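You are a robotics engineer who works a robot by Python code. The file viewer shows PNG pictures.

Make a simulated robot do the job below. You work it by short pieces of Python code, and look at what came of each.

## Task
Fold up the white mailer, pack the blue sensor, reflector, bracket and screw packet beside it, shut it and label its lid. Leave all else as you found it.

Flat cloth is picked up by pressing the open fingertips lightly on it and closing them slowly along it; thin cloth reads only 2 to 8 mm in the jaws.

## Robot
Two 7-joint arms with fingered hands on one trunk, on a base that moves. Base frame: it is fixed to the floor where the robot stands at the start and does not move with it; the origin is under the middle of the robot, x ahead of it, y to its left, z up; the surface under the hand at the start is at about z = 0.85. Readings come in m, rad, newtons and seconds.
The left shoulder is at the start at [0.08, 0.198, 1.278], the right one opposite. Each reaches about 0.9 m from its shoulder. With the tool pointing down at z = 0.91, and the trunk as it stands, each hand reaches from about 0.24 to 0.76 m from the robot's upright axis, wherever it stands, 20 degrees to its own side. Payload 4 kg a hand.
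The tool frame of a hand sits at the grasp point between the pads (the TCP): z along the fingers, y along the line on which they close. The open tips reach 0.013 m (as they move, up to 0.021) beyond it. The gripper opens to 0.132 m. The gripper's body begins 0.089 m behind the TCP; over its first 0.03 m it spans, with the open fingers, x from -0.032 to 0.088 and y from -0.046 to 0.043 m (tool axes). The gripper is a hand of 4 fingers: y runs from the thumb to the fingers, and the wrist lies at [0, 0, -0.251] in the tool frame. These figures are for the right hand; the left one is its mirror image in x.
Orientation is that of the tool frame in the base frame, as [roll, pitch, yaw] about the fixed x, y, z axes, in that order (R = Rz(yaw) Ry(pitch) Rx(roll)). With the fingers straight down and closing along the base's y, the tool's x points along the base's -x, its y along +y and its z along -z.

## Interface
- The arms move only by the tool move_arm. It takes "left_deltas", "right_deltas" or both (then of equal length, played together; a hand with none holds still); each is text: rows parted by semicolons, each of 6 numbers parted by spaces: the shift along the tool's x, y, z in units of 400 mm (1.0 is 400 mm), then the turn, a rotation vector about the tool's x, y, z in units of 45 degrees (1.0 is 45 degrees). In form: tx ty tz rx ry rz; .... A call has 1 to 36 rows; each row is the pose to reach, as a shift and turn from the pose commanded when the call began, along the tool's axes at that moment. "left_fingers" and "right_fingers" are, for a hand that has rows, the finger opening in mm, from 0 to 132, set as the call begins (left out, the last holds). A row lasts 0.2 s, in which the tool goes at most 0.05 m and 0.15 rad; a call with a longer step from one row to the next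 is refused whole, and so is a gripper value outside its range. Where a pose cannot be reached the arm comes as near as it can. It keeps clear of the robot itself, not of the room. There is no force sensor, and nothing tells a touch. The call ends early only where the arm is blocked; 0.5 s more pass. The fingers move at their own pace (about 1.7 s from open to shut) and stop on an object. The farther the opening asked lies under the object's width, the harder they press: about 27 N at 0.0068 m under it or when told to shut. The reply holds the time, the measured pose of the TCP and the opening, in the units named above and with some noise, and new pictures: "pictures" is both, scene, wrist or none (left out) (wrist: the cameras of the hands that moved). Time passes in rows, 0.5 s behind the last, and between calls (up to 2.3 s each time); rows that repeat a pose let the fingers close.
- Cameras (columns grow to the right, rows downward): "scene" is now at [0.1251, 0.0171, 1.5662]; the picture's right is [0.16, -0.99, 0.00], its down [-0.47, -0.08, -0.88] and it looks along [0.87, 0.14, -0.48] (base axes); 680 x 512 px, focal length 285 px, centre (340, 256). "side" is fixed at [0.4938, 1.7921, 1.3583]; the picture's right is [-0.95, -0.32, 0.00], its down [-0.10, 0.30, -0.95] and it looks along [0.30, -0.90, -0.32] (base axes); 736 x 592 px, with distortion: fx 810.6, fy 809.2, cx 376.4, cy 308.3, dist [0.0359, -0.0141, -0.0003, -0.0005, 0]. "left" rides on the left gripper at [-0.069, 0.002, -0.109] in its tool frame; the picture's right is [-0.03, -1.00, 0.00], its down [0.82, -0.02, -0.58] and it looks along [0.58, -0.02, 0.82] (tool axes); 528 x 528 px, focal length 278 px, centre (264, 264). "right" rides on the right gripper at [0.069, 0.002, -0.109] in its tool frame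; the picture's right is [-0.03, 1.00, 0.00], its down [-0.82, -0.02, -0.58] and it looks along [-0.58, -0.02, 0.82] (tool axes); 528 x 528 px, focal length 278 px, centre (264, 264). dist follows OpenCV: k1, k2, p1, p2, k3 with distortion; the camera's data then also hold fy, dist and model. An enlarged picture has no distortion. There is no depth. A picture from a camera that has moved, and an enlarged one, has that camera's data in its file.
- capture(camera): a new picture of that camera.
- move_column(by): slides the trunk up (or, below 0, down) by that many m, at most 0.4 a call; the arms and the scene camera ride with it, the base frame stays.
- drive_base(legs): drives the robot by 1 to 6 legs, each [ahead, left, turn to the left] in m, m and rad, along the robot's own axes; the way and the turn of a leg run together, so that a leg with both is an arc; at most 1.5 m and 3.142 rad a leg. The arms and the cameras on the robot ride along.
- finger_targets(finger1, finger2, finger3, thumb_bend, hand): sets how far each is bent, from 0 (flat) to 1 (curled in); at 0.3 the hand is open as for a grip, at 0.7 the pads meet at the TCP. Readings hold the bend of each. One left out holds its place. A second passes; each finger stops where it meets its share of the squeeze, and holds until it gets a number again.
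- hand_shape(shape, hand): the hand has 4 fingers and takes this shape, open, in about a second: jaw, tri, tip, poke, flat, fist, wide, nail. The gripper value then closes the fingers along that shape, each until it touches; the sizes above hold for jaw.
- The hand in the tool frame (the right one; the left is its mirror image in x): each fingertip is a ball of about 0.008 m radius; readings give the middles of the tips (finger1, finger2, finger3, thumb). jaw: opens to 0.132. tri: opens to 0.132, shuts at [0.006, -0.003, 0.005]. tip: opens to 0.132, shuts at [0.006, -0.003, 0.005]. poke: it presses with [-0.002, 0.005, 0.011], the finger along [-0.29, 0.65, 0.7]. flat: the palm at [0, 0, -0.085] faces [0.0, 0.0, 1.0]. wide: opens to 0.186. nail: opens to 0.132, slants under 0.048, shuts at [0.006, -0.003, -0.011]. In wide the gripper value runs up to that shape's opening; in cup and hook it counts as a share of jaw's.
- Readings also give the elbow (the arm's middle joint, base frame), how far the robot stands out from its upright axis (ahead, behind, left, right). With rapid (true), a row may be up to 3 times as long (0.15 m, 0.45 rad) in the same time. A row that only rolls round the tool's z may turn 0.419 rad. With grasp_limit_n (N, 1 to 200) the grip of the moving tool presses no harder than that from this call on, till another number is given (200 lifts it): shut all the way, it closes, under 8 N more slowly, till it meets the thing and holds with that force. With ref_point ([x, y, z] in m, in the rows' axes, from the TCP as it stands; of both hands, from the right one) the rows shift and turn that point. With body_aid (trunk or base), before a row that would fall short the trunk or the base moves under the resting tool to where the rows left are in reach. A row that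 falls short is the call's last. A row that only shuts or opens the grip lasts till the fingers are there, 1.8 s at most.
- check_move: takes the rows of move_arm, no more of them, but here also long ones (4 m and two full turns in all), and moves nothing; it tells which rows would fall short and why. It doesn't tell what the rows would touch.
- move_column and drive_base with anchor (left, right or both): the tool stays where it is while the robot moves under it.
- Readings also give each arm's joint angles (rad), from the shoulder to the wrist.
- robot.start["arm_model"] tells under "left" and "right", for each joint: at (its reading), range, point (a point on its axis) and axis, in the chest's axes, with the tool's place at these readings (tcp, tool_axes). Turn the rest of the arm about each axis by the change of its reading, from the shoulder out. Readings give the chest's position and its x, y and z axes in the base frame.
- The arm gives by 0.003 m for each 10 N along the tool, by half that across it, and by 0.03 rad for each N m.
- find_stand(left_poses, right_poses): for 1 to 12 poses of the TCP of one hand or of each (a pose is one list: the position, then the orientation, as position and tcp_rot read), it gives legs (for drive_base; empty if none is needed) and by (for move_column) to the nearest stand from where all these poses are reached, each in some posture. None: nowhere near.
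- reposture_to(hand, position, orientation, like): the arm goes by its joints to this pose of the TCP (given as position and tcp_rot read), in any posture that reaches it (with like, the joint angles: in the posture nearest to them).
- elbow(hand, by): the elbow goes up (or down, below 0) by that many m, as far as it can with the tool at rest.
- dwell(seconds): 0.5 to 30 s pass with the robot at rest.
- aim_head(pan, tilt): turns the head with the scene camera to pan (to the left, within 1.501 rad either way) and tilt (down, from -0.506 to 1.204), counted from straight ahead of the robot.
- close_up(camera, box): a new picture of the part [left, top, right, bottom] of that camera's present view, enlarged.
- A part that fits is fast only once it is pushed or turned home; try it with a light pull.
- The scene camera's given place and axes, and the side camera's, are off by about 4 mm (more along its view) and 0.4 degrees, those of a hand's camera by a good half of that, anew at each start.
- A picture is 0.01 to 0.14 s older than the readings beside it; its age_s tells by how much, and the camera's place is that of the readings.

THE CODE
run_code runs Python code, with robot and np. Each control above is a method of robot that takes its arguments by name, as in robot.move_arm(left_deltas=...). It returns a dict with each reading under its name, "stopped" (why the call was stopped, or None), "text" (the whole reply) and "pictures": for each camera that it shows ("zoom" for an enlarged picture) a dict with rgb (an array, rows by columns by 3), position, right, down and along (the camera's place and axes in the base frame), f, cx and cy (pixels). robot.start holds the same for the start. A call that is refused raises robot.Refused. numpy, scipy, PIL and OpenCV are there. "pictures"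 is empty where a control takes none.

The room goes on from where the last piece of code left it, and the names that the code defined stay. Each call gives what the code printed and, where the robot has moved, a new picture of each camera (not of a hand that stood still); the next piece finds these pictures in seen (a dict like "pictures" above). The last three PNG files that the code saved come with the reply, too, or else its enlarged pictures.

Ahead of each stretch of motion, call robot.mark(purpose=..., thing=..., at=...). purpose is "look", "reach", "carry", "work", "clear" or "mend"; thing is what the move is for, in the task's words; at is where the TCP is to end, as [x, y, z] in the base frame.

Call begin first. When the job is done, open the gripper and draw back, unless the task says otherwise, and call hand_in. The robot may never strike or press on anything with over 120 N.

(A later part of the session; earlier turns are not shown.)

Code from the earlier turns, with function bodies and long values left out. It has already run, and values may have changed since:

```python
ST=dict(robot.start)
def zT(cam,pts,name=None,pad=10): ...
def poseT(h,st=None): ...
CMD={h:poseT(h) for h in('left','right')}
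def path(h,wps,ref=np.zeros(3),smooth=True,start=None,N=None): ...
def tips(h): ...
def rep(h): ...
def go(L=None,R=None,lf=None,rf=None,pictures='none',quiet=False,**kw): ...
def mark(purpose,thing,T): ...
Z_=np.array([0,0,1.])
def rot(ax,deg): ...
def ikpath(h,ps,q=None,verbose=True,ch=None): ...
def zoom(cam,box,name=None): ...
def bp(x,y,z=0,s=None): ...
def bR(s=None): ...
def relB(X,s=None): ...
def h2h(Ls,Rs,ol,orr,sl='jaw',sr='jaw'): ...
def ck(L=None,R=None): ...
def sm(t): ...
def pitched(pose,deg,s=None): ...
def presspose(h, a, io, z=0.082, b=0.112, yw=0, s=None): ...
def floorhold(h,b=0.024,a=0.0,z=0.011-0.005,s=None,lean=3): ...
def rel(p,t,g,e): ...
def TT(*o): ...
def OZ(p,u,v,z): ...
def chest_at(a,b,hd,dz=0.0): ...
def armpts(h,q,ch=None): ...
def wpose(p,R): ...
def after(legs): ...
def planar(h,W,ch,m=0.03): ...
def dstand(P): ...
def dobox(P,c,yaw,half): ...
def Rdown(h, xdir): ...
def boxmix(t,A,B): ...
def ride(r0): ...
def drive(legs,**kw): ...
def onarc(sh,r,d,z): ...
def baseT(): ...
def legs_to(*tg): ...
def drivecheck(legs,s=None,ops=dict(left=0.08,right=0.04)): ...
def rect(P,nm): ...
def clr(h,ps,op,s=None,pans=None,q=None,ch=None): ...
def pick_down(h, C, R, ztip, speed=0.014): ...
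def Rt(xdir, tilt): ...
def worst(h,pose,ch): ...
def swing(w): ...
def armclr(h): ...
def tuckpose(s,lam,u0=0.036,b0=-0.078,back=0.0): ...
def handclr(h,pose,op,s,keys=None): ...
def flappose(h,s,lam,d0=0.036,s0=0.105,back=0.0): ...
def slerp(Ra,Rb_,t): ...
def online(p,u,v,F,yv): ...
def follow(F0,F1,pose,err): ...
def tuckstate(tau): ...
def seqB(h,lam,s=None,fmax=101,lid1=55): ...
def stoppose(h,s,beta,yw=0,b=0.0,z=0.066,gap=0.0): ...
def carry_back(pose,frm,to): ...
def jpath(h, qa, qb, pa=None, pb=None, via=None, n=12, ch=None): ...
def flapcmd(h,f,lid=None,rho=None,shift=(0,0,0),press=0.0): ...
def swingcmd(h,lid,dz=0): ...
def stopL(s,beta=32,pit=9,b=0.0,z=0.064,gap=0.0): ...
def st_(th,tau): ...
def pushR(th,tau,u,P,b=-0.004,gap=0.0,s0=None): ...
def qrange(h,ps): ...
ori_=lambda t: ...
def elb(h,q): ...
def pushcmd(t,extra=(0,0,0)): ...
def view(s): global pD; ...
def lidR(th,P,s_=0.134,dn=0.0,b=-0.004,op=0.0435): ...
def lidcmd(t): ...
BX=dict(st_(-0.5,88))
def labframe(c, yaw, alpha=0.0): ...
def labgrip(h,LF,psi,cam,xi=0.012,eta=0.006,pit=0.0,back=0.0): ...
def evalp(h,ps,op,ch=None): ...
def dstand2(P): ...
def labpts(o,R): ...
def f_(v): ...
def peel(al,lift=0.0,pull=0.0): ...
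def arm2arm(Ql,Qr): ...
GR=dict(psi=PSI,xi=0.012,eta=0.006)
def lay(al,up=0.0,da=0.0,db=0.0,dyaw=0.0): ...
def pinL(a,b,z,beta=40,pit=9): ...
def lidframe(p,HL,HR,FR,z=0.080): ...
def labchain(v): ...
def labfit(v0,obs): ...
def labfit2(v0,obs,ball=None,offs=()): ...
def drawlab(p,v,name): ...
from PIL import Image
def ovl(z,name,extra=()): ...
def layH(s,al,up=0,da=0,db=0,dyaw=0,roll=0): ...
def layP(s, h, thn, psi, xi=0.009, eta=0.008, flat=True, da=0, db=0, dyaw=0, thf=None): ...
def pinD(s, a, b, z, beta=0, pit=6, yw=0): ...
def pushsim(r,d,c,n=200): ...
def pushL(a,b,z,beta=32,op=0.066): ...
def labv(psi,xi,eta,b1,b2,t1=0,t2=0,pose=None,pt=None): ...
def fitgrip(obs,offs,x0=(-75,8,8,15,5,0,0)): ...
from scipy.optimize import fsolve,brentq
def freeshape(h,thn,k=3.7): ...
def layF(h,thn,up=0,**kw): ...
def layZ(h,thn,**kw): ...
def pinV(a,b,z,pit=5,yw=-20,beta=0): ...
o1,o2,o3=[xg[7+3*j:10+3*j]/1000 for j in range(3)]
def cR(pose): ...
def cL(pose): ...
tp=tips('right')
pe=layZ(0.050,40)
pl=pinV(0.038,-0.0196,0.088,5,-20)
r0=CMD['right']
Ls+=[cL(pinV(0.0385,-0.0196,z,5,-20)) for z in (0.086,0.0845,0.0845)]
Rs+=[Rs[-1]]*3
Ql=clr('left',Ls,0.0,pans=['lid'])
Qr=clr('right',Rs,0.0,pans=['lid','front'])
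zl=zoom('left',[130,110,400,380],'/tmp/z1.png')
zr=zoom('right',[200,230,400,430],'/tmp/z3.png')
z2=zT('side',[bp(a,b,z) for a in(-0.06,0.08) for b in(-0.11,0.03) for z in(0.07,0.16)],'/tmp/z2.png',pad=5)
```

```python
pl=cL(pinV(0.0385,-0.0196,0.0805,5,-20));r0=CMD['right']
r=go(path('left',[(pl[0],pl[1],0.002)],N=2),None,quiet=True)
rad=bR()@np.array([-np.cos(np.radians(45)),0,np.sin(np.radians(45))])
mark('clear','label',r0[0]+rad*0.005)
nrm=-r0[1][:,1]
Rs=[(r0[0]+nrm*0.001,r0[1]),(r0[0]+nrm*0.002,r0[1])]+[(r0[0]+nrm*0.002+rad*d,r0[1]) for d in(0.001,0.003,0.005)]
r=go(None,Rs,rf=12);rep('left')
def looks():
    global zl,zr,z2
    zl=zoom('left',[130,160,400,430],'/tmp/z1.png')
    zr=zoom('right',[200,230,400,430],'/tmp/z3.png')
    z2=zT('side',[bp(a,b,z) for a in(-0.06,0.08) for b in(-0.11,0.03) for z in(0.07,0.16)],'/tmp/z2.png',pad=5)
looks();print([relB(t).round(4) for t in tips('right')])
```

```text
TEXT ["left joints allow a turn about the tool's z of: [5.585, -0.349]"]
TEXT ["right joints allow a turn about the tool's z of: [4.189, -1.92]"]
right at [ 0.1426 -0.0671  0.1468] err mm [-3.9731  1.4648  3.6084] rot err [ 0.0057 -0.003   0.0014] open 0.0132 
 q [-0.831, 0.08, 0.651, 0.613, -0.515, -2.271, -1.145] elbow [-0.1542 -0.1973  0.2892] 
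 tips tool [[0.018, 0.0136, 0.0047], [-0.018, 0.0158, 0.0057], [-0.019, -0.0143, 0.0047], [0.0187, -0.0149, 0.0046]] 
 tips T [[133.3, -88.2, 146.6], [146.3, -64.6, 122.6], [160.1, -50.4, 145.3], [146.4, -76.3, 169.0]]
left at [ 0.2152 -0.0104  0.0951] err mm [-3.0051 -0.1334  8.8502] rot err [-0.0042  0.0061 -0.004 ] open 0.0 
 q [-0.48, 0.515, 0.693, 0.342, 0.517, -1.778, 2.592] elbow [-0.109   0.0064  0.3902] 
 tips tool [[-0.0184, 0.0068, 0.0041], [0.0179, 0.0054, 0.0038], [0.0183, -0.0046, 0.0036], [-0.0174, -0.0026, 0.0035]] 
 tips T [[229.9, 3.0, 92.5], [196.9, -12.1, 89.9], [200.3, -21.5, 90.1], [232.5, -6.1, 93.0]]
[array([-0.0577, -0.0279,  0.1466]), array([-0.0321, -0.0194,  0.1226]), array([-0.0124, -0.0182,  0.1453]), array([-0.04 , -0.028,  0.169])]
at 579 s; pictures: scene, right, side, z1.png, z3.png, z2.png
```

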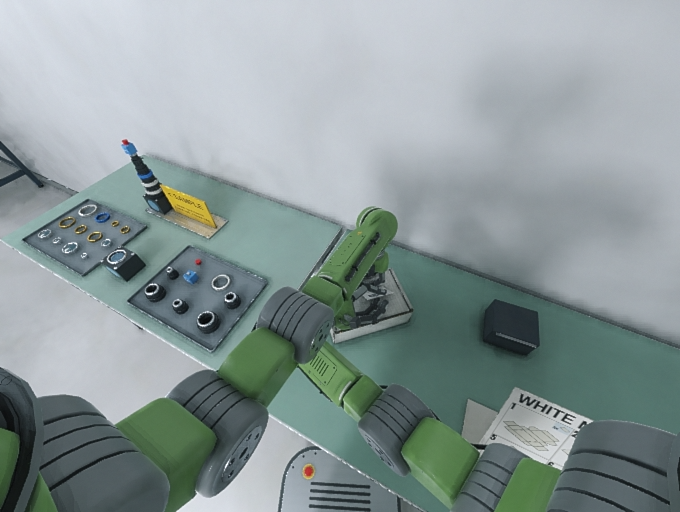

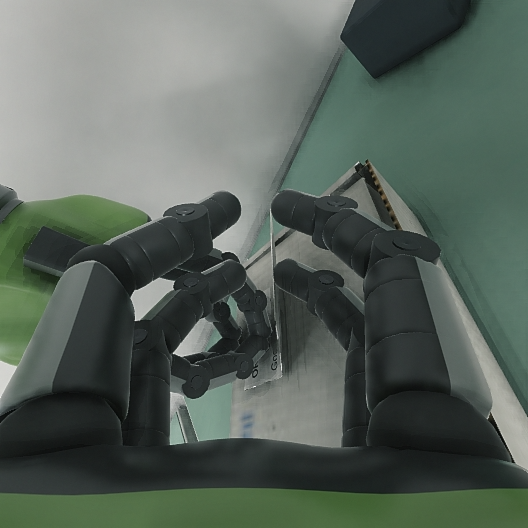

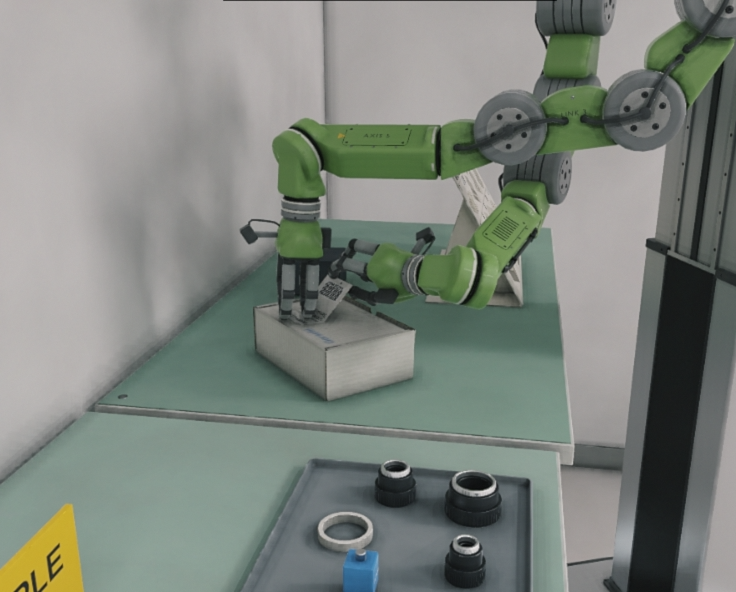

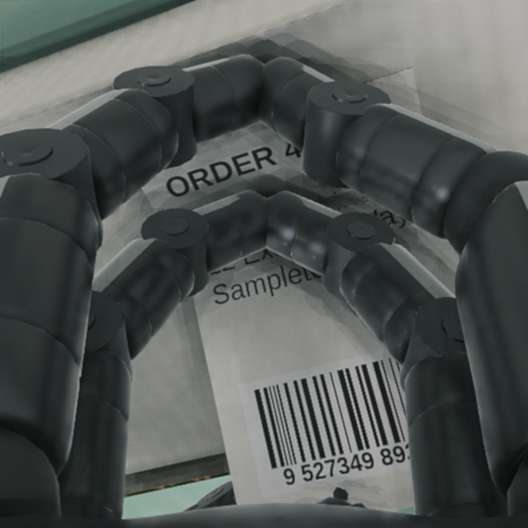

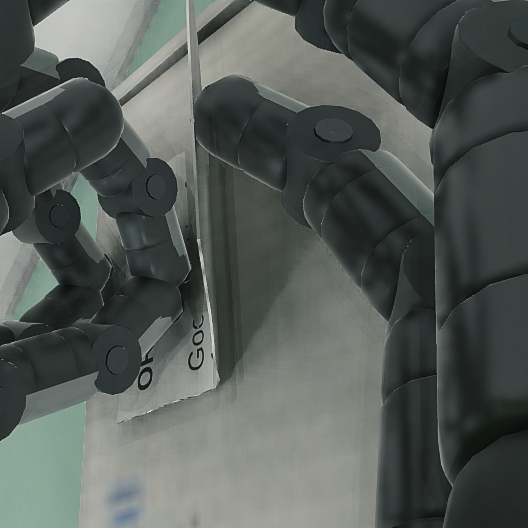

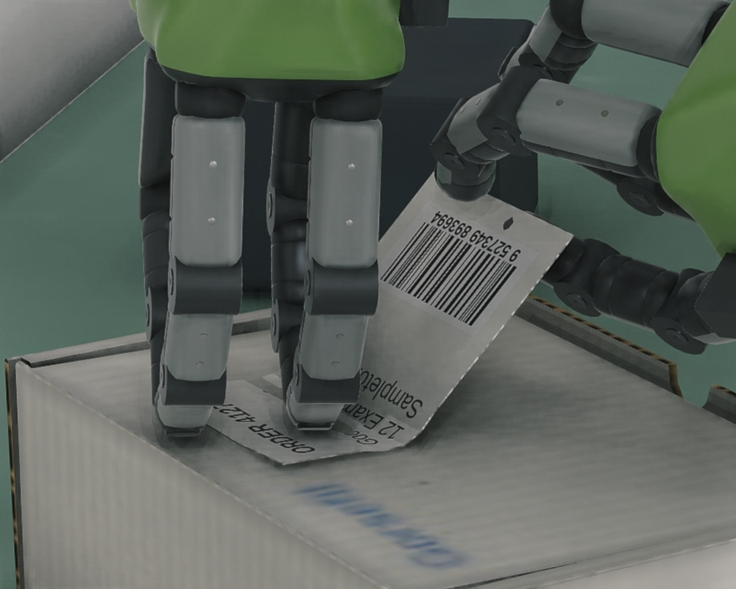

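```python
r0=CMD['right'];rad2=bR()@np.array([-np.cos(np.radians(38)),0,np.sin(np.radians(38))])
Rs=[(r0[0]+rad2*d,r0[1]) for d in(0.003,0.006,0.010,0.015,0.022)]
mark('clear','label',Rs[-1][0])
r=go(None,Rs);rep('left');looks();print([relB(t).round(4) for t in tips('right')])
```

```text
TEXT ["right joints allow a turn about the tool's z of: [4.189, -1.92]"]
right at [ 0.1313 -0.0794  0.1596] err mm [-2.4763  0.8735  2.8638] rot err [ 0.001  -0.0014 -0.    ] open 0.013 
 q [-0.85, -0.026, 0.731, 0.698, -0.489, -2.328, -1.164] elbow [-0.1622 -0.2165  0.2893] 
 tips tool [[0.018, 0.0136, 0.0047], [-0.0182, 0.0141, 0.0046], [-0.019, -0.0143, 0.0047], [0.0187, -0.0149, 0.0046]] 
 tips T [[122.0, -100.5, 159.5], [135.0, -75.6, 136.7], [148.8, -62.7, 158.0], [135.1, -88.5, 181.8]]
left at [ 0.2158 -0.0104  0.0947] err mm [-2.3968 -0.1327  8.4502] rot err [-0.002   0.0006 -0.0021] open 0.0 
 q [-0.478, 0.517, 0.689, 0.342, 0.513, -1.775, 2.59] elbow [-0.1078  0.0035  0.3861] 
 tips tool [[-0.0184, 0.0068, 0.0041], [0.0179, 0.0054, 0.0038], [0.0183, -0.0046, 0.0036], [-0.0174, -0.0026, 0.0035]] 
 tips T [[230.5, 3.0, 92.2], [197.6, -12.1, 89.4], [201.0, -21.5, 89.5], [233.1, -6.0, 92.7]]
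[array([-0.0743, -0.0293,  0.1595]), array([-0.0478, -0.0198,  0.1367]), array([-0.029 , -0.0197,  0.158 ]), array([-0.0566, -0.0294,  0.1818])]
at 581 s; pictures: scene, right, side, z1.png, z3.png, z2.png
```

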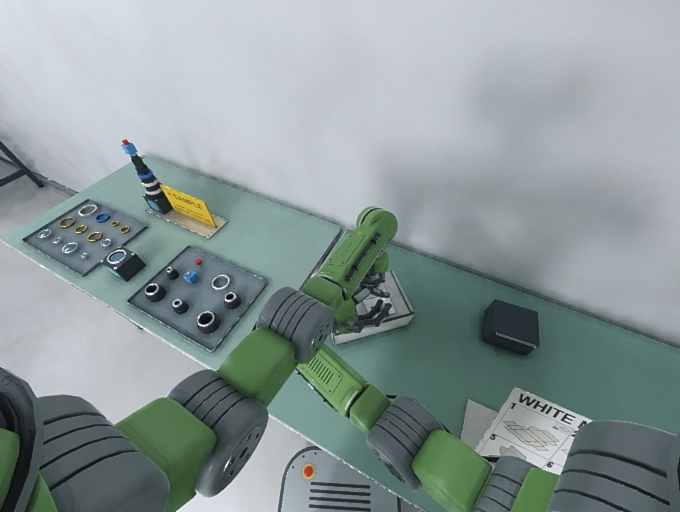

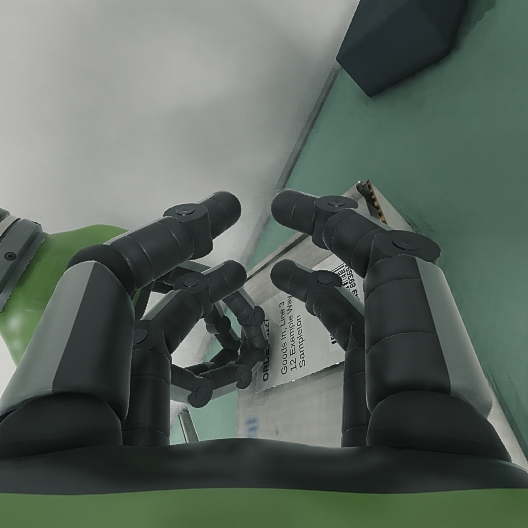

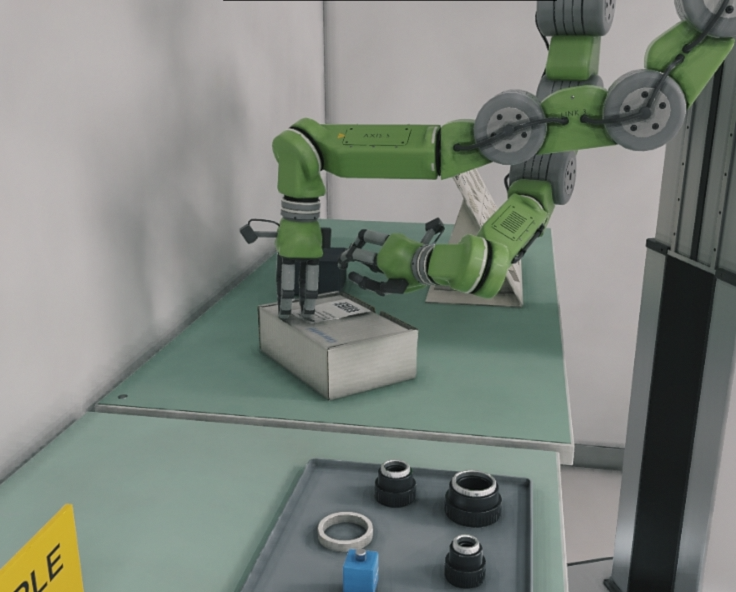

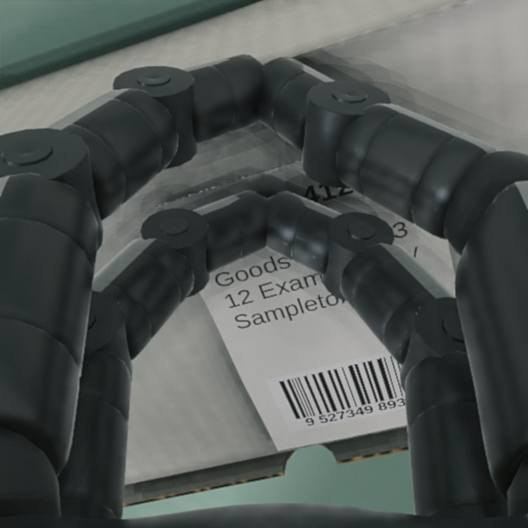

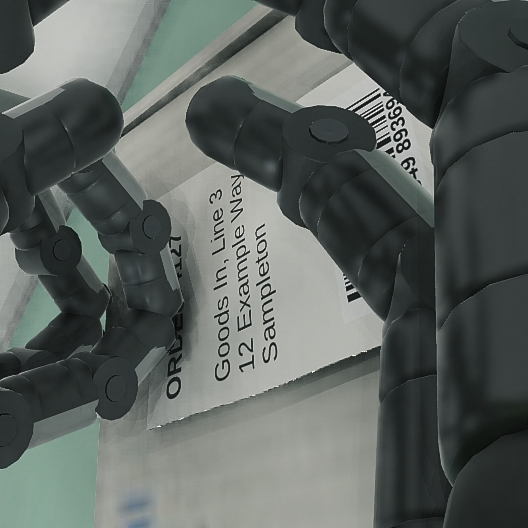

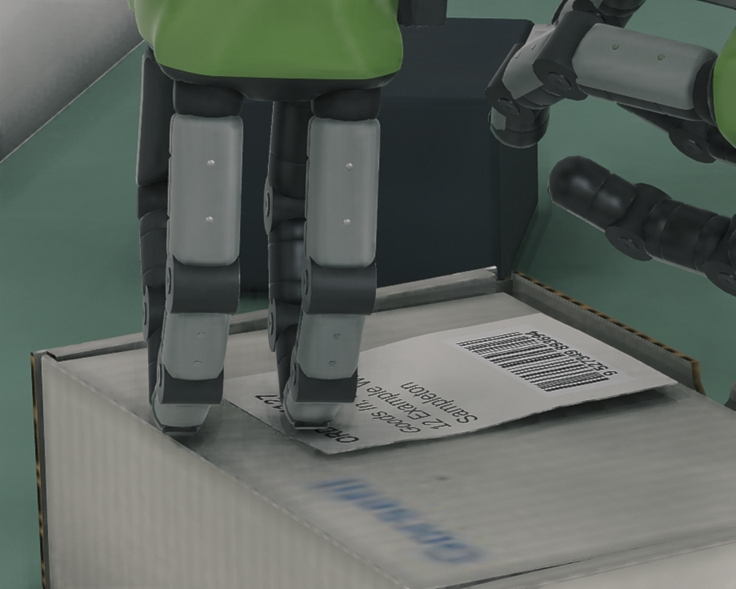

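```python
zs=zT('side',[bp(a,b,z) for a in(-0.09,0.08) for b in(-0.12,0.12) for z in(0.07,0.1)],'/tmp/z2.png',pad=5)
zc=zoom('scene',[330,260,430,335],'/tmp/z3.png')
pl_=robot.capture(camera='left')['pictures']['left'];Image.fromarray(pl_['rgb']).resize((1056,1056),Image.LANCZOS).save('/tmp/z1.png')
```

```text
at 581 s; pictures: z2.png, z3.png, z1.png
```

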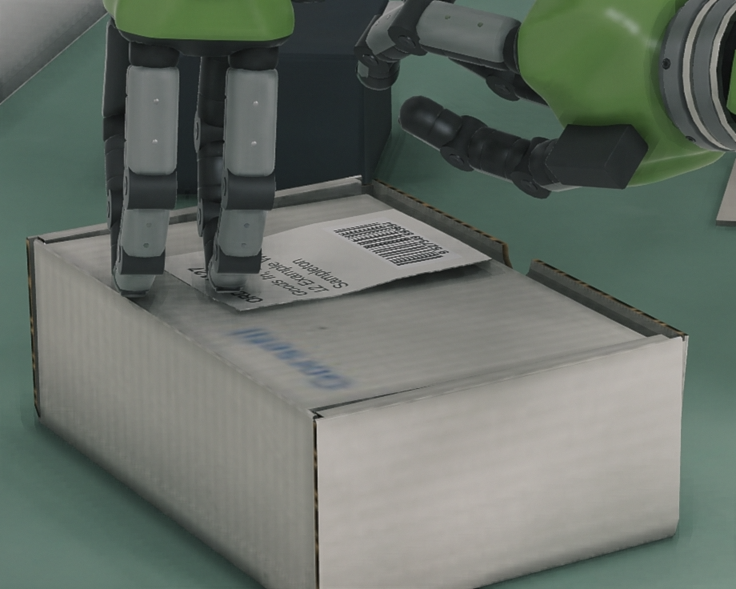

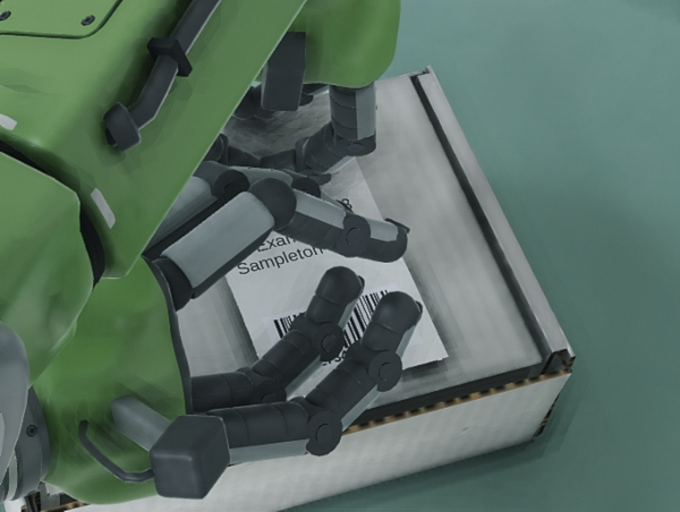

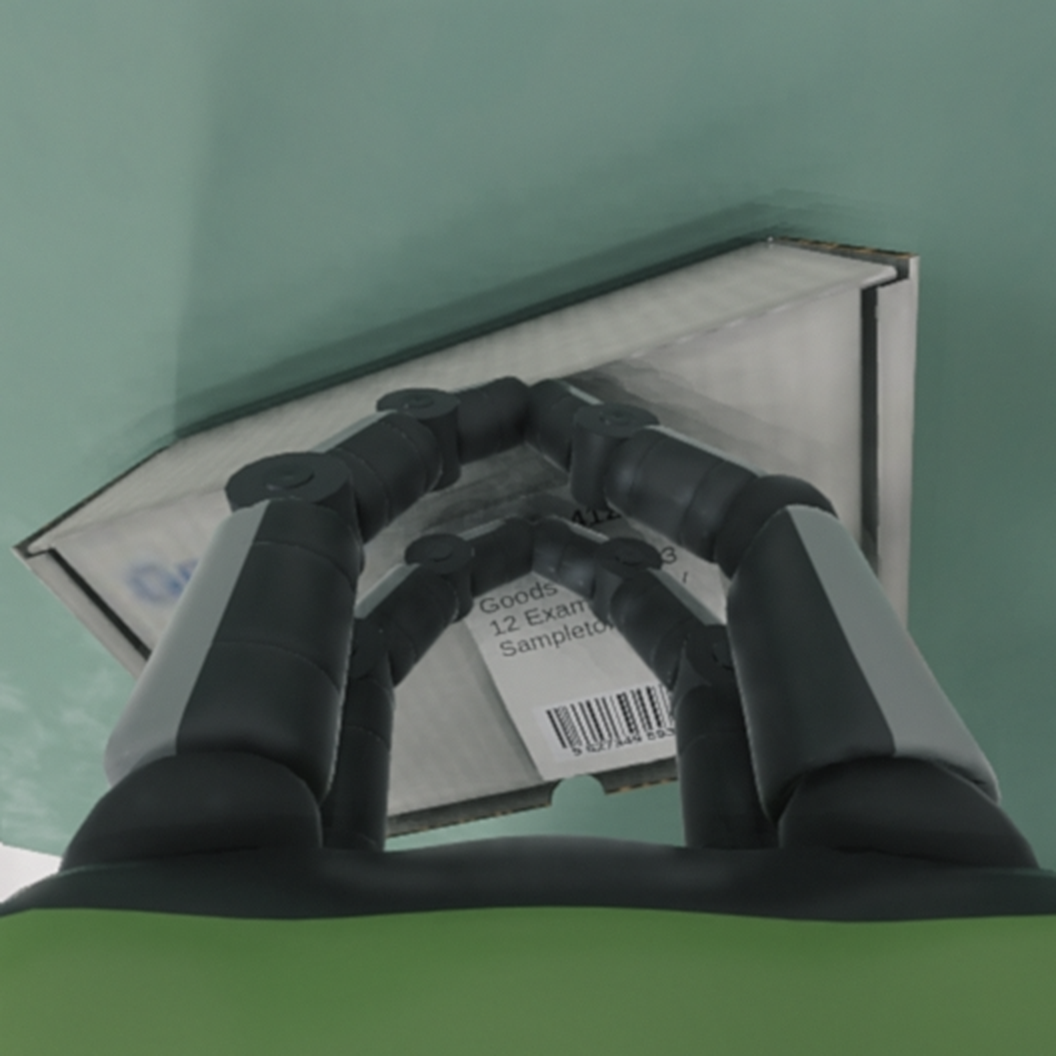

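```python
def T2(*o):return relB(TT(*o))
lid=dict(HR=T2((zs,47,243),(zc,411,79),(pl_,862/2,290/2)),FR=T2((zs,365,193),(zc,543,362)),HL=T2((zs,323,409),(pl_,59/2,547/2)))
lab=dict(NR=T2((zs,393,208),(zc,448,357)),NL=T2((zs,492,259),(pl_,543/2,781/2)),FL=T2((z2,326,454),(zr,148,429)))
for d in(lid,lab):print({k:v.round(4).tolist() for k,v in d.items()})
print('side plane',{k:relB(OZ(zs,*v,z+o2[2])-o2).round(4).tolist() for k,v,z in(('FL',(237,310),0.080),('NL',(492,259),0.082),('NR',(393,208),0.082),('HR',(47,243),0.08),('lFR',(365,193),0.076),('lFL',(648,338),0.076))})
print('scene plane',{k:relB(OZ(zc,*v,z+o3[2])-o3).round(4).tolist() for k,v,z in(('NR',(448,357),0.082),('Rm',(357,160),0.080),('HR',(411,79),0.08),('lFR',(543,362),0.076))})
```

```text
{'HR': [0.0703, -0.1085, 0.0784], 'FR': [-0.0785, -0.1041, 0.0751], 'HL': [0.0701, 0.1091, 0.076]}
{'NR': [-0.068, -0.0643, 0.0812], 'NL': [-0.0693, 0.0077, 0.0786], 'FL': [0.0485, 0.0119, 0.0837]}
side plane {'FL': [0.045, 0.0028, 0.08], 'NL': [-0.0662, 0.0098, 0.082], 'NR': [-0.0675, -0.068, 0.082], 'HR': [0.0704, -0.1099, 0.08], 'lFR': [-0.078, -0.1083, 0.076], 'lFL': [-0.0747, 0.1046, 0.076]}
scene plane {'NR': [-0.0662, -0.0658, 0.082], 'Rm': [0.0365, -0.0667, 0.08], 'HR': [0.0708, -0.1074, 0.08], 'lFR': [-0.0772, -0.1052, 0.076]}
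at 581 s; pictures: none, as the robot has not moved
```

```python
c=bp(-0.0084,0.0,0);BX.update(a=c[0],b=c[1]);LC=np.array([-0.0105+0.0084,-0.028]);print(BX['a'],BX['b'],LC)
def lidz(a):return 0.0792-(0.079-a)*0.027
def pressL(a,b,dz,yw=0,pit=1.6):
    # centre of the four tips over (a,b), nails dz over the lid
    p,R=stoppose('left',BX,0,yw=yw);R=rot(bR()[:,1],-pit)@R
    return bp(a,b,lidz(a)+0.0005+0.0105+dz)-R@[0,0,0.005],R
r0=CMD['right']
for tgt,dy in(((0.19,-0.29,0.23),15),((0.17,-0.30,0.24),20),((0.20,-0.31,0.24),12)):
    Rr=rot(Z_,dy)@r0[1];Rr=rot(Rr[:,2],0)@Rr
    Rp=path('right',[(r0[0]+[-0.004,-0.03,0.025],r0[1],0.025),(np.array(tgt),Rr,0.04)])
    Qr=clr('right',Rp,list(np.minimum(0.013+0.012*np.arange(len(Rp)),0.06)),pans=['lid','front','oR']);print(Qr[:,:7].min(0).round(2),Qr[:,:7].max(0).round(2))
    arm2arm(np.array([ST['left_joint angles']]),Qr);h2h([poseT('left')],Rp,0.0,0.04)
    pl=pressL(-0.04,-0.028,0);Ql=ikpath('left',path('left',[(pl[0],pl[1],0.02)]),verbose=False);print(Ql[-1].round(2));arm2arm(Ql[-1:],Qr[-1:]);h2h([pl],Rp[-1:],0.04,0.06)
pl=pressL(0.025,-0.028,0);print(ikpath('left',path('left',[(pl[0],pl[1],0.02)]),verbose=False)[-1].round(3))
```

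```text
0.15065637446025332 -0.03429423503886093 [-0.0021 -0.028 ]
right 7 rows, ik err 0.0002 q2 min -1.02 end [-0.31 -1.02  1.14  1.44 -1.03 -1.27 -1.98] {}
[-0.83 -1.02  0.79  0.76 -1.03 -2.32 -1.98] [-0.31 -0.11  1.14  1.44 -0.51 -1.27 -1.23]
arm to arm 17 @ 2
hand to hand 18 @ 0
[-0.59  0.19  1.23  0.05  0.53 -1.72  2.98  0.02]
arm to arm 75 @ 0
hand to hand 87 @ 0
right 7 rows, ik err 0.0002 q2 min -1.13 end [-0.27 -1.13  1.06  1.63 -1.07 -1.13 -2.06] {}
[-0.83 -1.13  0.79  0.77 -1.07 -2.32 -2.06] [-0.27 -0.11  1.15  1.63 -0.51 -1.13 -1.23]
arm to arm 16 @ 2
hand to hand 19 @ 0
[-0.59  0.19  1.23  0.05  0.53 -1.72  2.98  0.02]
arm to arm 104 @ 0
hand to hand 95 @ 0
right 8 rows, ik err 0.0001 q2 min -1.01 end [-0.24 -1.01  1.15  1.45 -1.02 -1.25 -2.03] {}
[-0.83 -1.01  0.79  0.76 -1.02 -2.32 -2.03] [-0.24 -0.1   1.15  1.45 -0.51 -1.25 -1.22]
arm to arm 13 @ 3
hand to hand 18 @ 0
[-0.59  0.19  1.23  0.05  0.53 -1.72  2.98  0.02]
arm to arm 75 @ 0
hand to hand 96 @ 0
[-0.518  0.465  0.85   0.179  0.534 -1.779  2.982  0.   ]
at 581 s; pictures: none, as the robot has not moved
```

```python
for tgt,dy in(((0.25,-0.27,0.21),5),((0.25,-0.30,0.21),0),((0.24,-0.30,0.20),-5)):
    Rr=rot(Z_,dy)@r0[1]
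    Rp=path('right',[(r0[0]+[0.0,-0.04,0.012],r0[1],0.025),(r0[0]+[0.03,-0.12,0.025],r0[1],0.04),(np.array(tgt),Rr,0.04)])
    Qr=clr('right',Rp,list(np.minimum(0.013+0.012*np.arange(len(Rp)),0.06)),pans=['lid','front','oR']);print(Qr[:,:7].min(0).round(2),Qr[:,:7].max(0).round(2))
    arm2arm(np.array([ST['left_joint angles']]),Qr);h2h([poseT('left')],Rp,0.0,0.04)
    pl=pressL(-0.035,-0.028,0,yw=-8);Ql=ikpath('left',path('left',[(pl[0],pl[1],0.02)]),verbose=False);print(Ql[-1].round(2));arm2arm(Ql[-1:],Qr[-1:]);h2h([pl],Rp[-1:],0.04,0.06)
    pl=pressL(-0.0,-0.028,0,yw=-90);Ql=ikpath('left',path('left',[(pl[0],pl[1],0.02)]),verbose=False);print(Ql[-1].round(2));arm2arm(Ql[-1:],Qr[-1:]);h2h([pl],Rp[-1:],0.08,0.06)
```

```text
right 7 rows, ik err 0.0001 q2 min -0.61 end [-0.28 -0.6   1.06  1.12 -0.97 -1.46 -1.89] {'lid': '35@0', 'front': '33@0'}
[-0.82 -0.61  0.78  0.76 -0.97 -2.29 -1.89] [-0.28 -0.12  1.06  1.12 -0.53 -1.46 -1.23]
arm to arm 31 @ 3
hand to hand 19 @ 0
[-0.61  0.21  1.04  0.32  0.59 -1.89  2.98  0.  ]
arm to arm 18 @ 0
hand to hand 20 @ 0
[-0.55  0.36  0.75  0.52  0.63 -1.97  1.54  0.  ]
arm to arm 30 @ 0
hand to hand 59 @ 0
right 8 rows, ik err 0.0001 q2 min -0.61 end [-0.23 -0.6   1.05  1.11 -0.96 -1.5  -1.87] {'lid': '35@0', 'front': '33@0'}
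[-0.82 -0.61  0.78  0.75 -0.96 -2.29 -1.87] [-0.23 -0.11  1.05  1.12 -0.52 -1.5  -1.22]
arm to arm 31 @ 3
hand to hand 18 @ 0
[-0.61  0.21  1.04  0.32  0.59 -1.89  2.98  0.  ]
arm to arm 24 @ 0
hand to hand 17 @ 0
[-0.55  0.36  0.75  0.52  0.63 -1.97  1.54  0.  ]
arm to arm 38 @ 0
hand to hand 60 @ 0
right 8 rows, ik err 0.0001 q2 min -0.55 end [-0.27 -0.53  1.02  1.06 -0.91 -1.65 -1.76] {'lid': '34@0', 'front': '32@0'}
[-0.82 -0.55  0.78  0.75 -0.91 -2.29 -1.76] [-0.27 -0.11  1.02  1.08 -0.52 -1.65 -1.22]
arm to arm 30 @ 3
hand to hand 18 @ 0
[-0.61  0.21  1.04  0.32  0.59 -1.89  2.98  0.  ]
arm to arm 21 @ 0
hand to hand 2 @ 0
[-0.55  0.36  0.75  0.52  0.63 -1.97  1.54  0.  ]
arm to arm 32 @ 0
hand to hand 45 @ 0
at 581 s; pictures: none, as the robot has not moved
```

```python
Rr=rot(Z_,8)@r0[1];tgt=np.array([0.27,-0.33,0.20])
Rp=path('right',[(r0[0]+[0.0,-0.04,0.012],r0[1],0.025),(r0[0]+[0.04,-0.13,0.025],r0[1],0.04),(tgt,Rr,0.04)])
l0=CMD['left'];hv=cL(pressL(LC[0]+0.019,LC[1],0.018,yw=-9))
Lp=[(l0[0]+[0,0,0.014],l0[1]),(l0[0]+[0,0,0.024],l0[1])];Lp+=[Lp[-1]]*2;Lp+=path('left',[(hv[0],hv[1],0.01)],start=Lp[-1],N=len(Rp)-4)
Qr=clr('right',Rp,list(np.minimum(0.013+0.012*np.arange(len(Rp)),0.06)),pans=['lid','front','oR']);Ql=clr('left',Lp,0.04,pans=['lid'])
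arm2arm(Ql,Qr);h2h(Lp,Rp,0.04,0.03);print(Qr[-1].round(2))
mark('clear','label',tgt)
r=go(Lp,Rp,lf=38,rf=60)
def looks():
    global zl,zs,zc
    zl=zoom('left',[110,130,420,440],'/tmp/z1.png')
    zs=zT('side',[bp(a,b,z) for a in(-0.075,0.07) for b in(-0.085,0.03) for z in(0.07,0.1)],'/tmp/z2.png',pad=3)
    zc=zoom('scene',[330,260,430,335],'/tmp/z3.png')
looks()
```

```text
right 9 rows, ik err 0.0001 q2 min -0.71 end [-0.06 -0.71  1.07  1.17 -1.09 -1.12 -2.02] {'lid': '35@0', 'front': '33@0'}
left 9 rows, ik err 0.0001 q2 min 0.43 end [-0.53  0.43  0.85  0.3   0.59 -1.9   2.89] {'lid': '5@0'}
arm to arm 41 @ 3
hand to hand 22 @ 0
[-0.06 -0.71  1.07  1.17 -1.09 -1.12 -2.02  0.  ]
TEXT ["left joints allow a turn about the tool's z of: [6.109, -0.175]", "right joints allow a turn about the tool's z of: [5.236, -1.222]"]
left at [ 0.1812 -0.0451  0.1123] err mm [-4.3787 -1.5346  1.5786] rot err [-0.001   0.0037 -0.0058] open 0.0366 
 q [-0.538, 0.387, 0.911, 0.295, 0.599, -1.918, 2.906] elbow [-0.1273 -0.0122  0.3956] 
 tips tool [[-0.0177, 0.0255, 0.0044], [0.0172, 0.0263, 0.0051], [0.0183, -0.0268, 0.005], [-0.0179, -0.0268, 0.0063]] 
 tips T [[182.0, -14.0, 108.5], [152.4, -32.4, 106.9], [180.7, -77.4, 106.7], [210.9, -57.6, 106.3]]
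right at [ 0.2691 -0.3316  0.202 ] err mm [-0.9454 -1.5962  2.    ] rot err [-0.0057  0.0004  0.001 ] open 0.0599 
 q [-0.056, -0.73, 1.066, 1.208, -1.086, -1.112, -2.04] elbow [-0.2248 -0.352   0.2902] 
 tips tool [[0.0173, 0.0386, 0.0049], [-0.0181, 0.0378, 0.0046], [-0.0182, -0.0383, 0.0053], [0.0178, -0.0377, 0.0049]] 
 tips T [[253.0, -365.9, 182.5], [262.5, -339.4, 161.1], [294.2, -301.5, 219.0], [284.0, -328.0, 241.1]]
at 584 s; pictures: scene, right, left, side, z1.png, z2.png, z3.png
```

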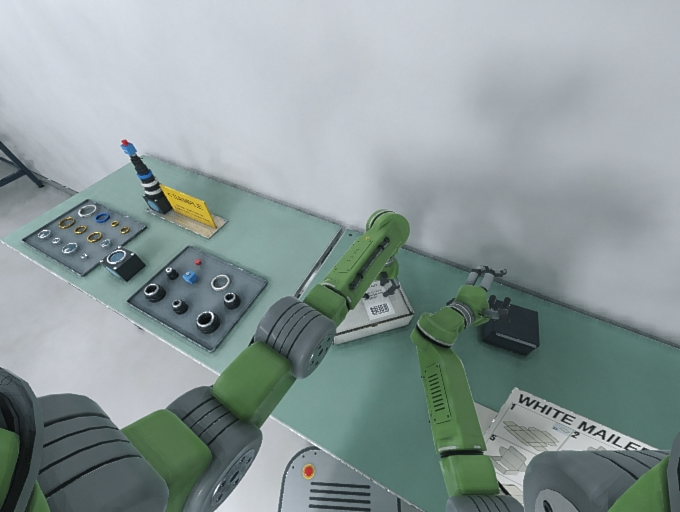

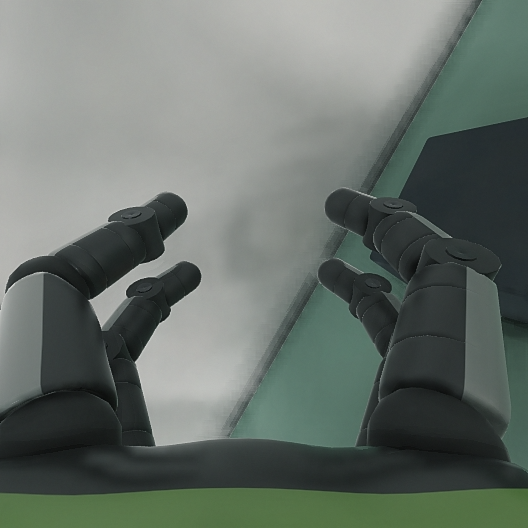

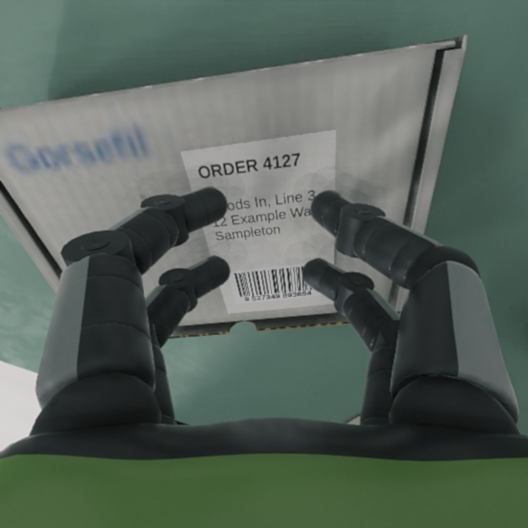

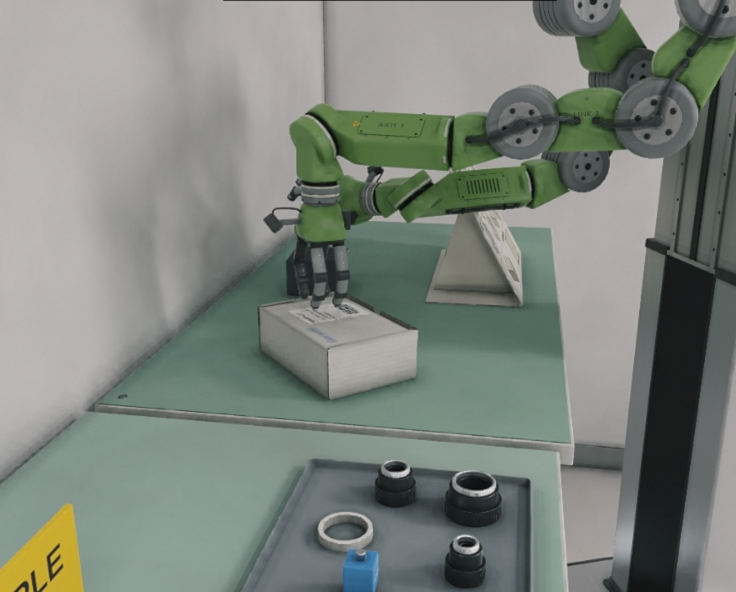

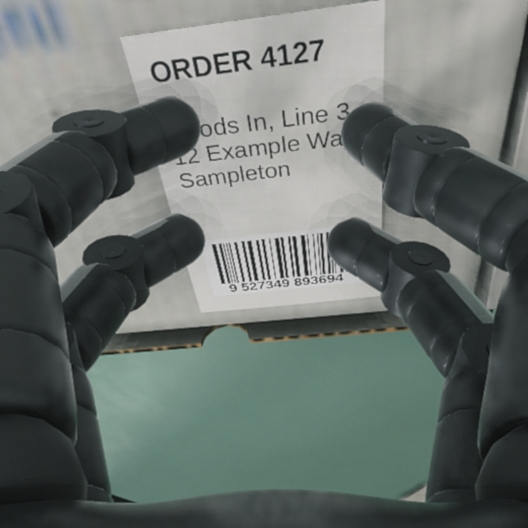

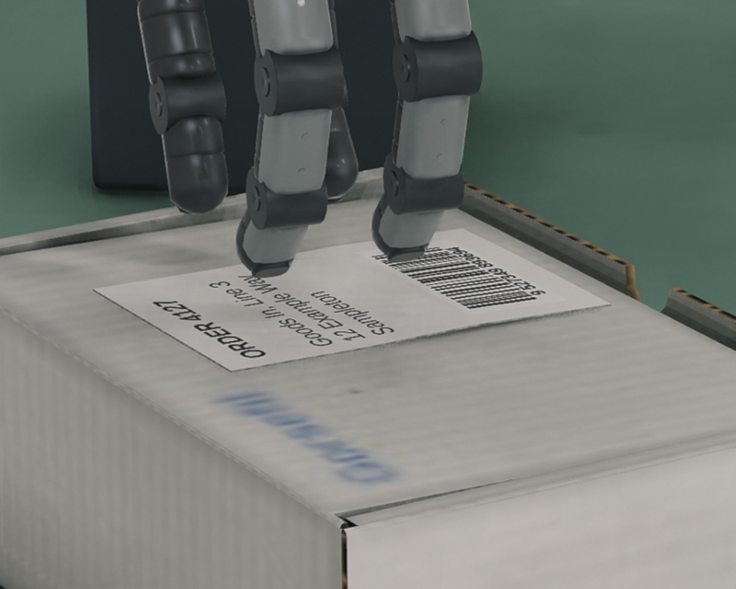

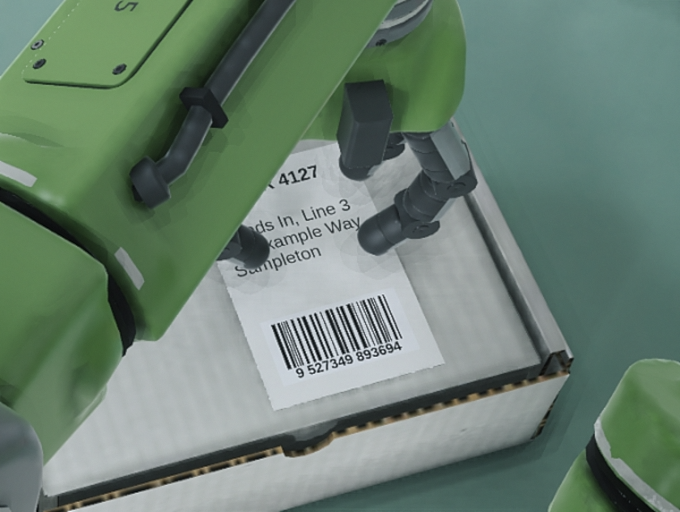

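```python
pl_=seen['left'];zl0=zoom('left',[160,110,380,330],'/tmp/z1.png')
zg=zT('side',[bp(a,b,z) for a in(-0.065,0.06) for b in(0.0,0.02) for z in(0.075,0.085)],'/tmp/z2.png',pad=2)
print({k:relB(OZ(pl_,*v,z)).round(4).tolist() for k,v,z in(('FL',(181,151),0.079),('FR',(336,130),0.079),('NL',(228,314),0.0765),('HR',(436,50),0.0795))})
print('scene',{k:relB(OZ(zc,*v,z+o3[2])-o3).round(4).tolist() for k,v,z in(('NR',(445,364),0.0765),('NL',(274,410),0.0765),('lFR',(542,364),0.076))})
print([relB(t).round(4) for t in tips('left')])
```

```text
{'FL': [0.0557, 0.0068, 0.079], 'FR': [0.0548, -0.0691, 0.079], 'NL': [-0.0583, 0.0076, 0.0765], 'HR': [0.0796, -0.1096, 0.0795]}
scene {'NR': [-0.0577, -0.0662, 0.0765], 'NL': [-0.0568, 0.0097, 0.0765], 'lFR': [-0.0692, -0.1053, 0.076]}
[array([ 0.0369, -0.0063,  0.1085]), array([0.0026, 0.0001, 0.1069]), array([-0.0071, -0.0521,  0.1067]), array([ 0.0286, -0.0579,  0.1063])]
at 584 s; pictures: z1.png, z2.png
```

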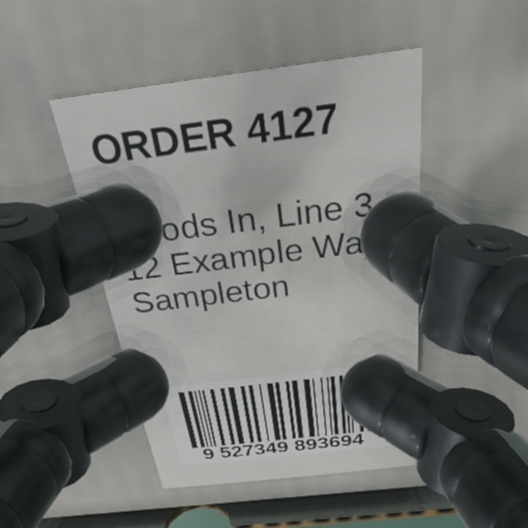

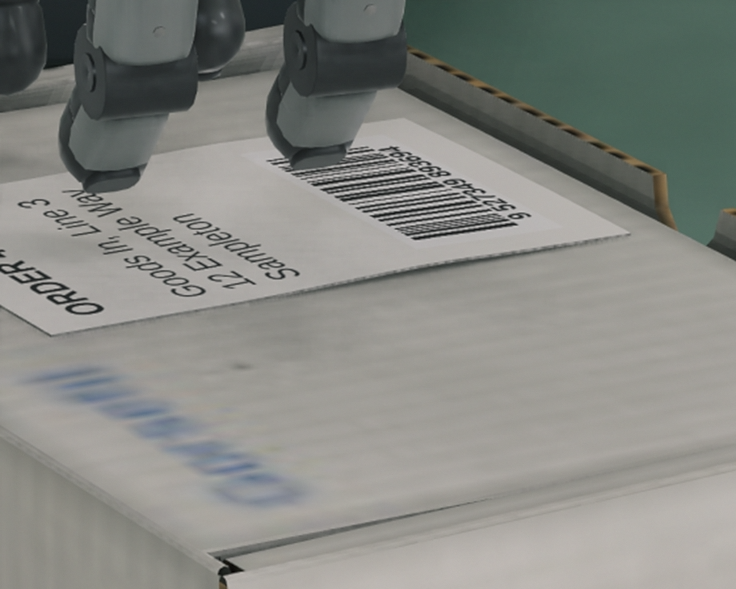

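```python
LC=np.array([-0.0015,-0.0305]);eL=np.array([-0.004,-0.001,0.0015])
def PZ(da,dz,db=0,yw=-9):return cL(pressL(LC[0]+da,LC[1]+db,dz,yw=yw))
Lp=[PZ(0.021,0.010),PZ(0.023,0.004),PZ(0.023,0.0),PZ(0.023,-0.003),PZ(0.023,-0.006),PZ(0.023,-0.007)]
mark('work','label',Lp[-1][0])
r=go(Lp,None);print([relB(t).round(4) for t in tips('left')])
def looks():
    global zl,zs,zc
    zl=zoom('left',[110,110,420,420],'/tmp/z1.png')
    zs=zT('side',[bp(a,b,z) for a in(-0.068,0.065) for b in(-0.075,0.02) for z in(0.072,0.09)],'/tmp/z2.png',pad=2)
    zc=zoom('scene',[330,260,430,335],'/tmp/z3.png')
looks()
```

```text
TEXT ["left joints allow a turn about the tool's z of: [5.934, -0.175]"]
left at [ 0.1887 -0.0443  0.0936] err mm [-2.3283 -3.0272  8.4544] rot err [-0.0018 -0.0005 -0.0039] open 0.0382 
 q [-0.532, 0.454, 0.799, 0.283, 0.559, -1.836, 2.862] elbow [-0.1172 -0.0103  0.3913] 
 tips tool [[-0.0181, 0.026, 0.004], [0.0172, 0.0263, 0.0051], [0.0181, -0.0258, 0.0044], [-0.0181, -0.0265, 0.0055]] 
 tips T [[189.6, -12.6, 90.2], [160.0, -31.7, 88.1], [187.9, -75.7, 88.6], [218.5, -56.4, 88.5]]
[array([ 0.0434, -0.0104,  0.0902]), array([ 0.0086, -0.0044,  0.0881]), array([-0.0007, -0.0557,  0.0886]), array([ 0.035 , -0.0622,  0.0885])]
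at 586 s; pictures: scene, left, side, z1.png, z2.png, z3.png
```

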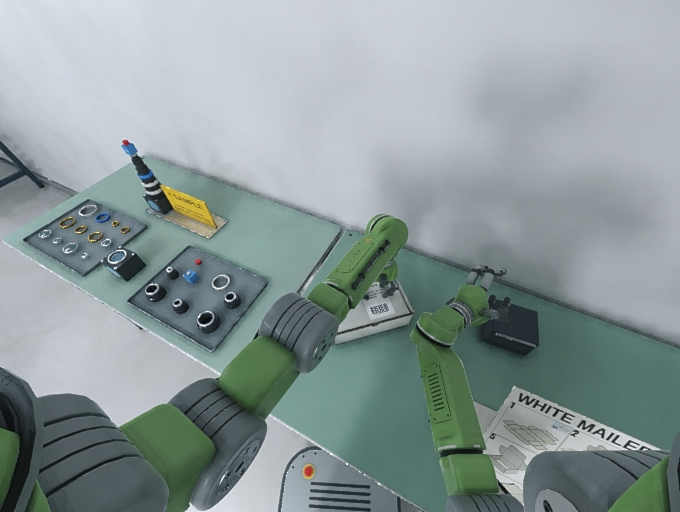

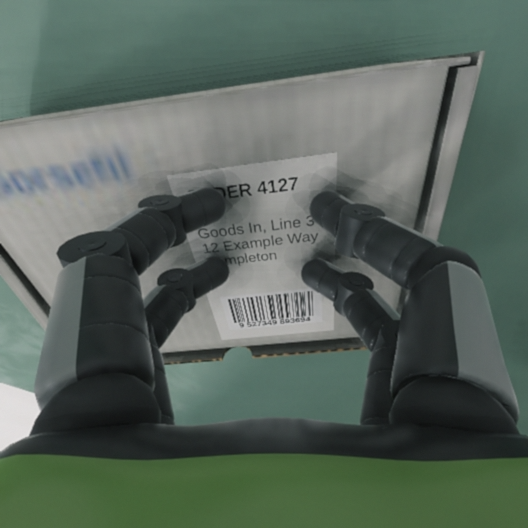

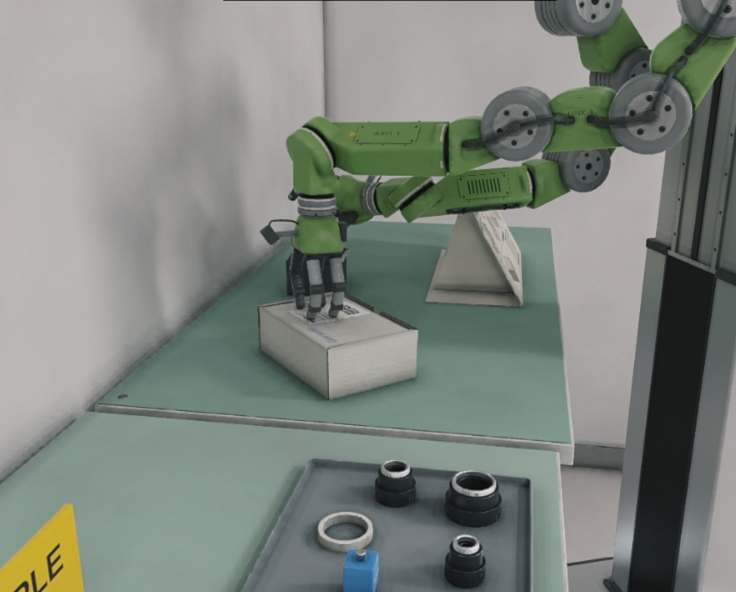

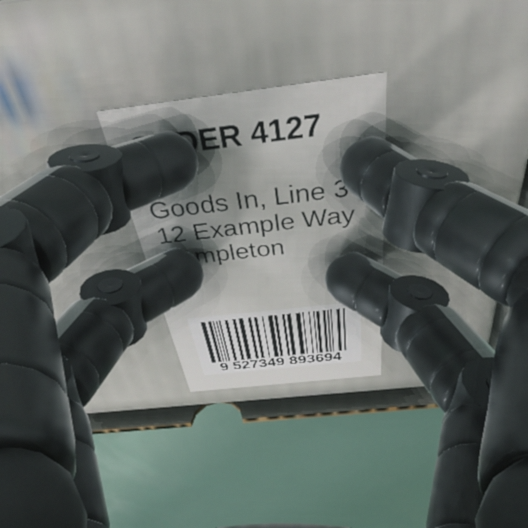

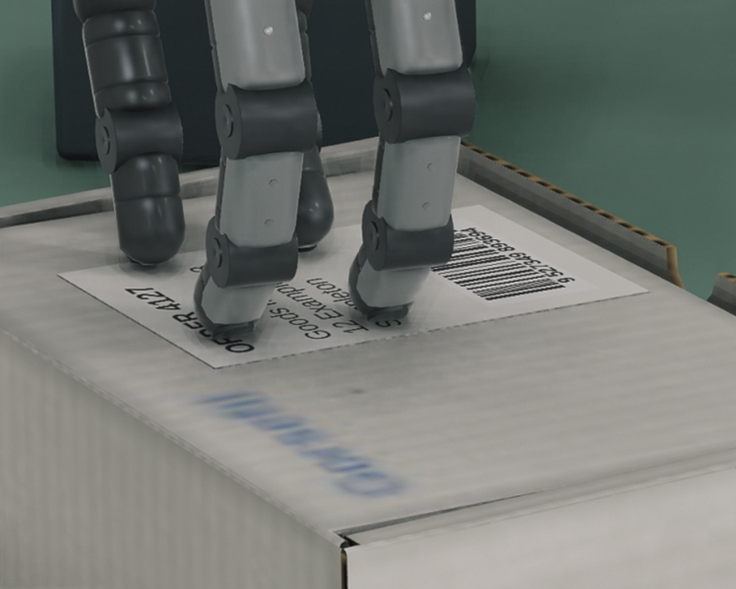

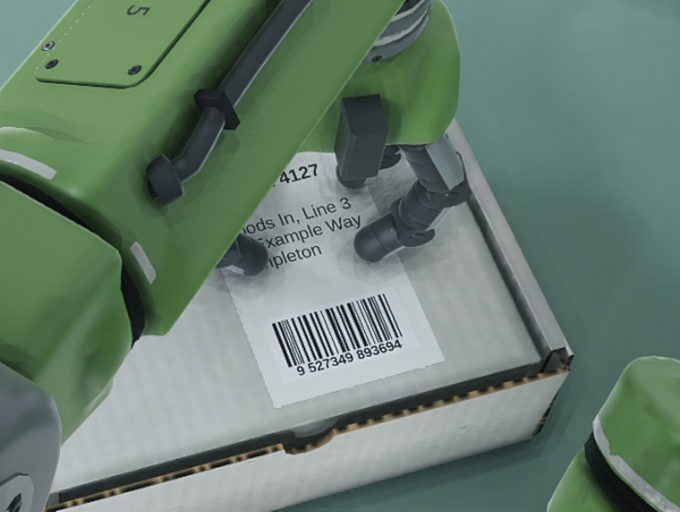

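```python
Lp=[PZ(0.023,0.002),PZ(0.020,0.009),PZ(0.005,0.011),PZ(-0.012,0.011),PZ(-0.022,0.008),PZ(-0.024,0.003),PZ(-0.024,0.0),PZ(-0.024,-0.003),PZ(-0.024,-0.006),PZ(-0.024,-0.007)]
Ql=clr('left',Lp,0.038,pans=['front','oR']);arm2arm(Ql,np.array([ST['right_joint angles']]));h2h(Lp,[poseT('right')],0.038,0.06);ck(Lp,None)
```

```text
left 10 rows, ik err 0.0002 q2 min 0.28 end [-0.59  0.29  0.93  0.33  0.57 -1.86  2.93] {'front': '28@9', 'oR': '37@9'}
arm to arm 79 @ 9
hand to hand 74 @ 5
10 rows: every row is in reach
at 586 s; pictures: scene, side
```

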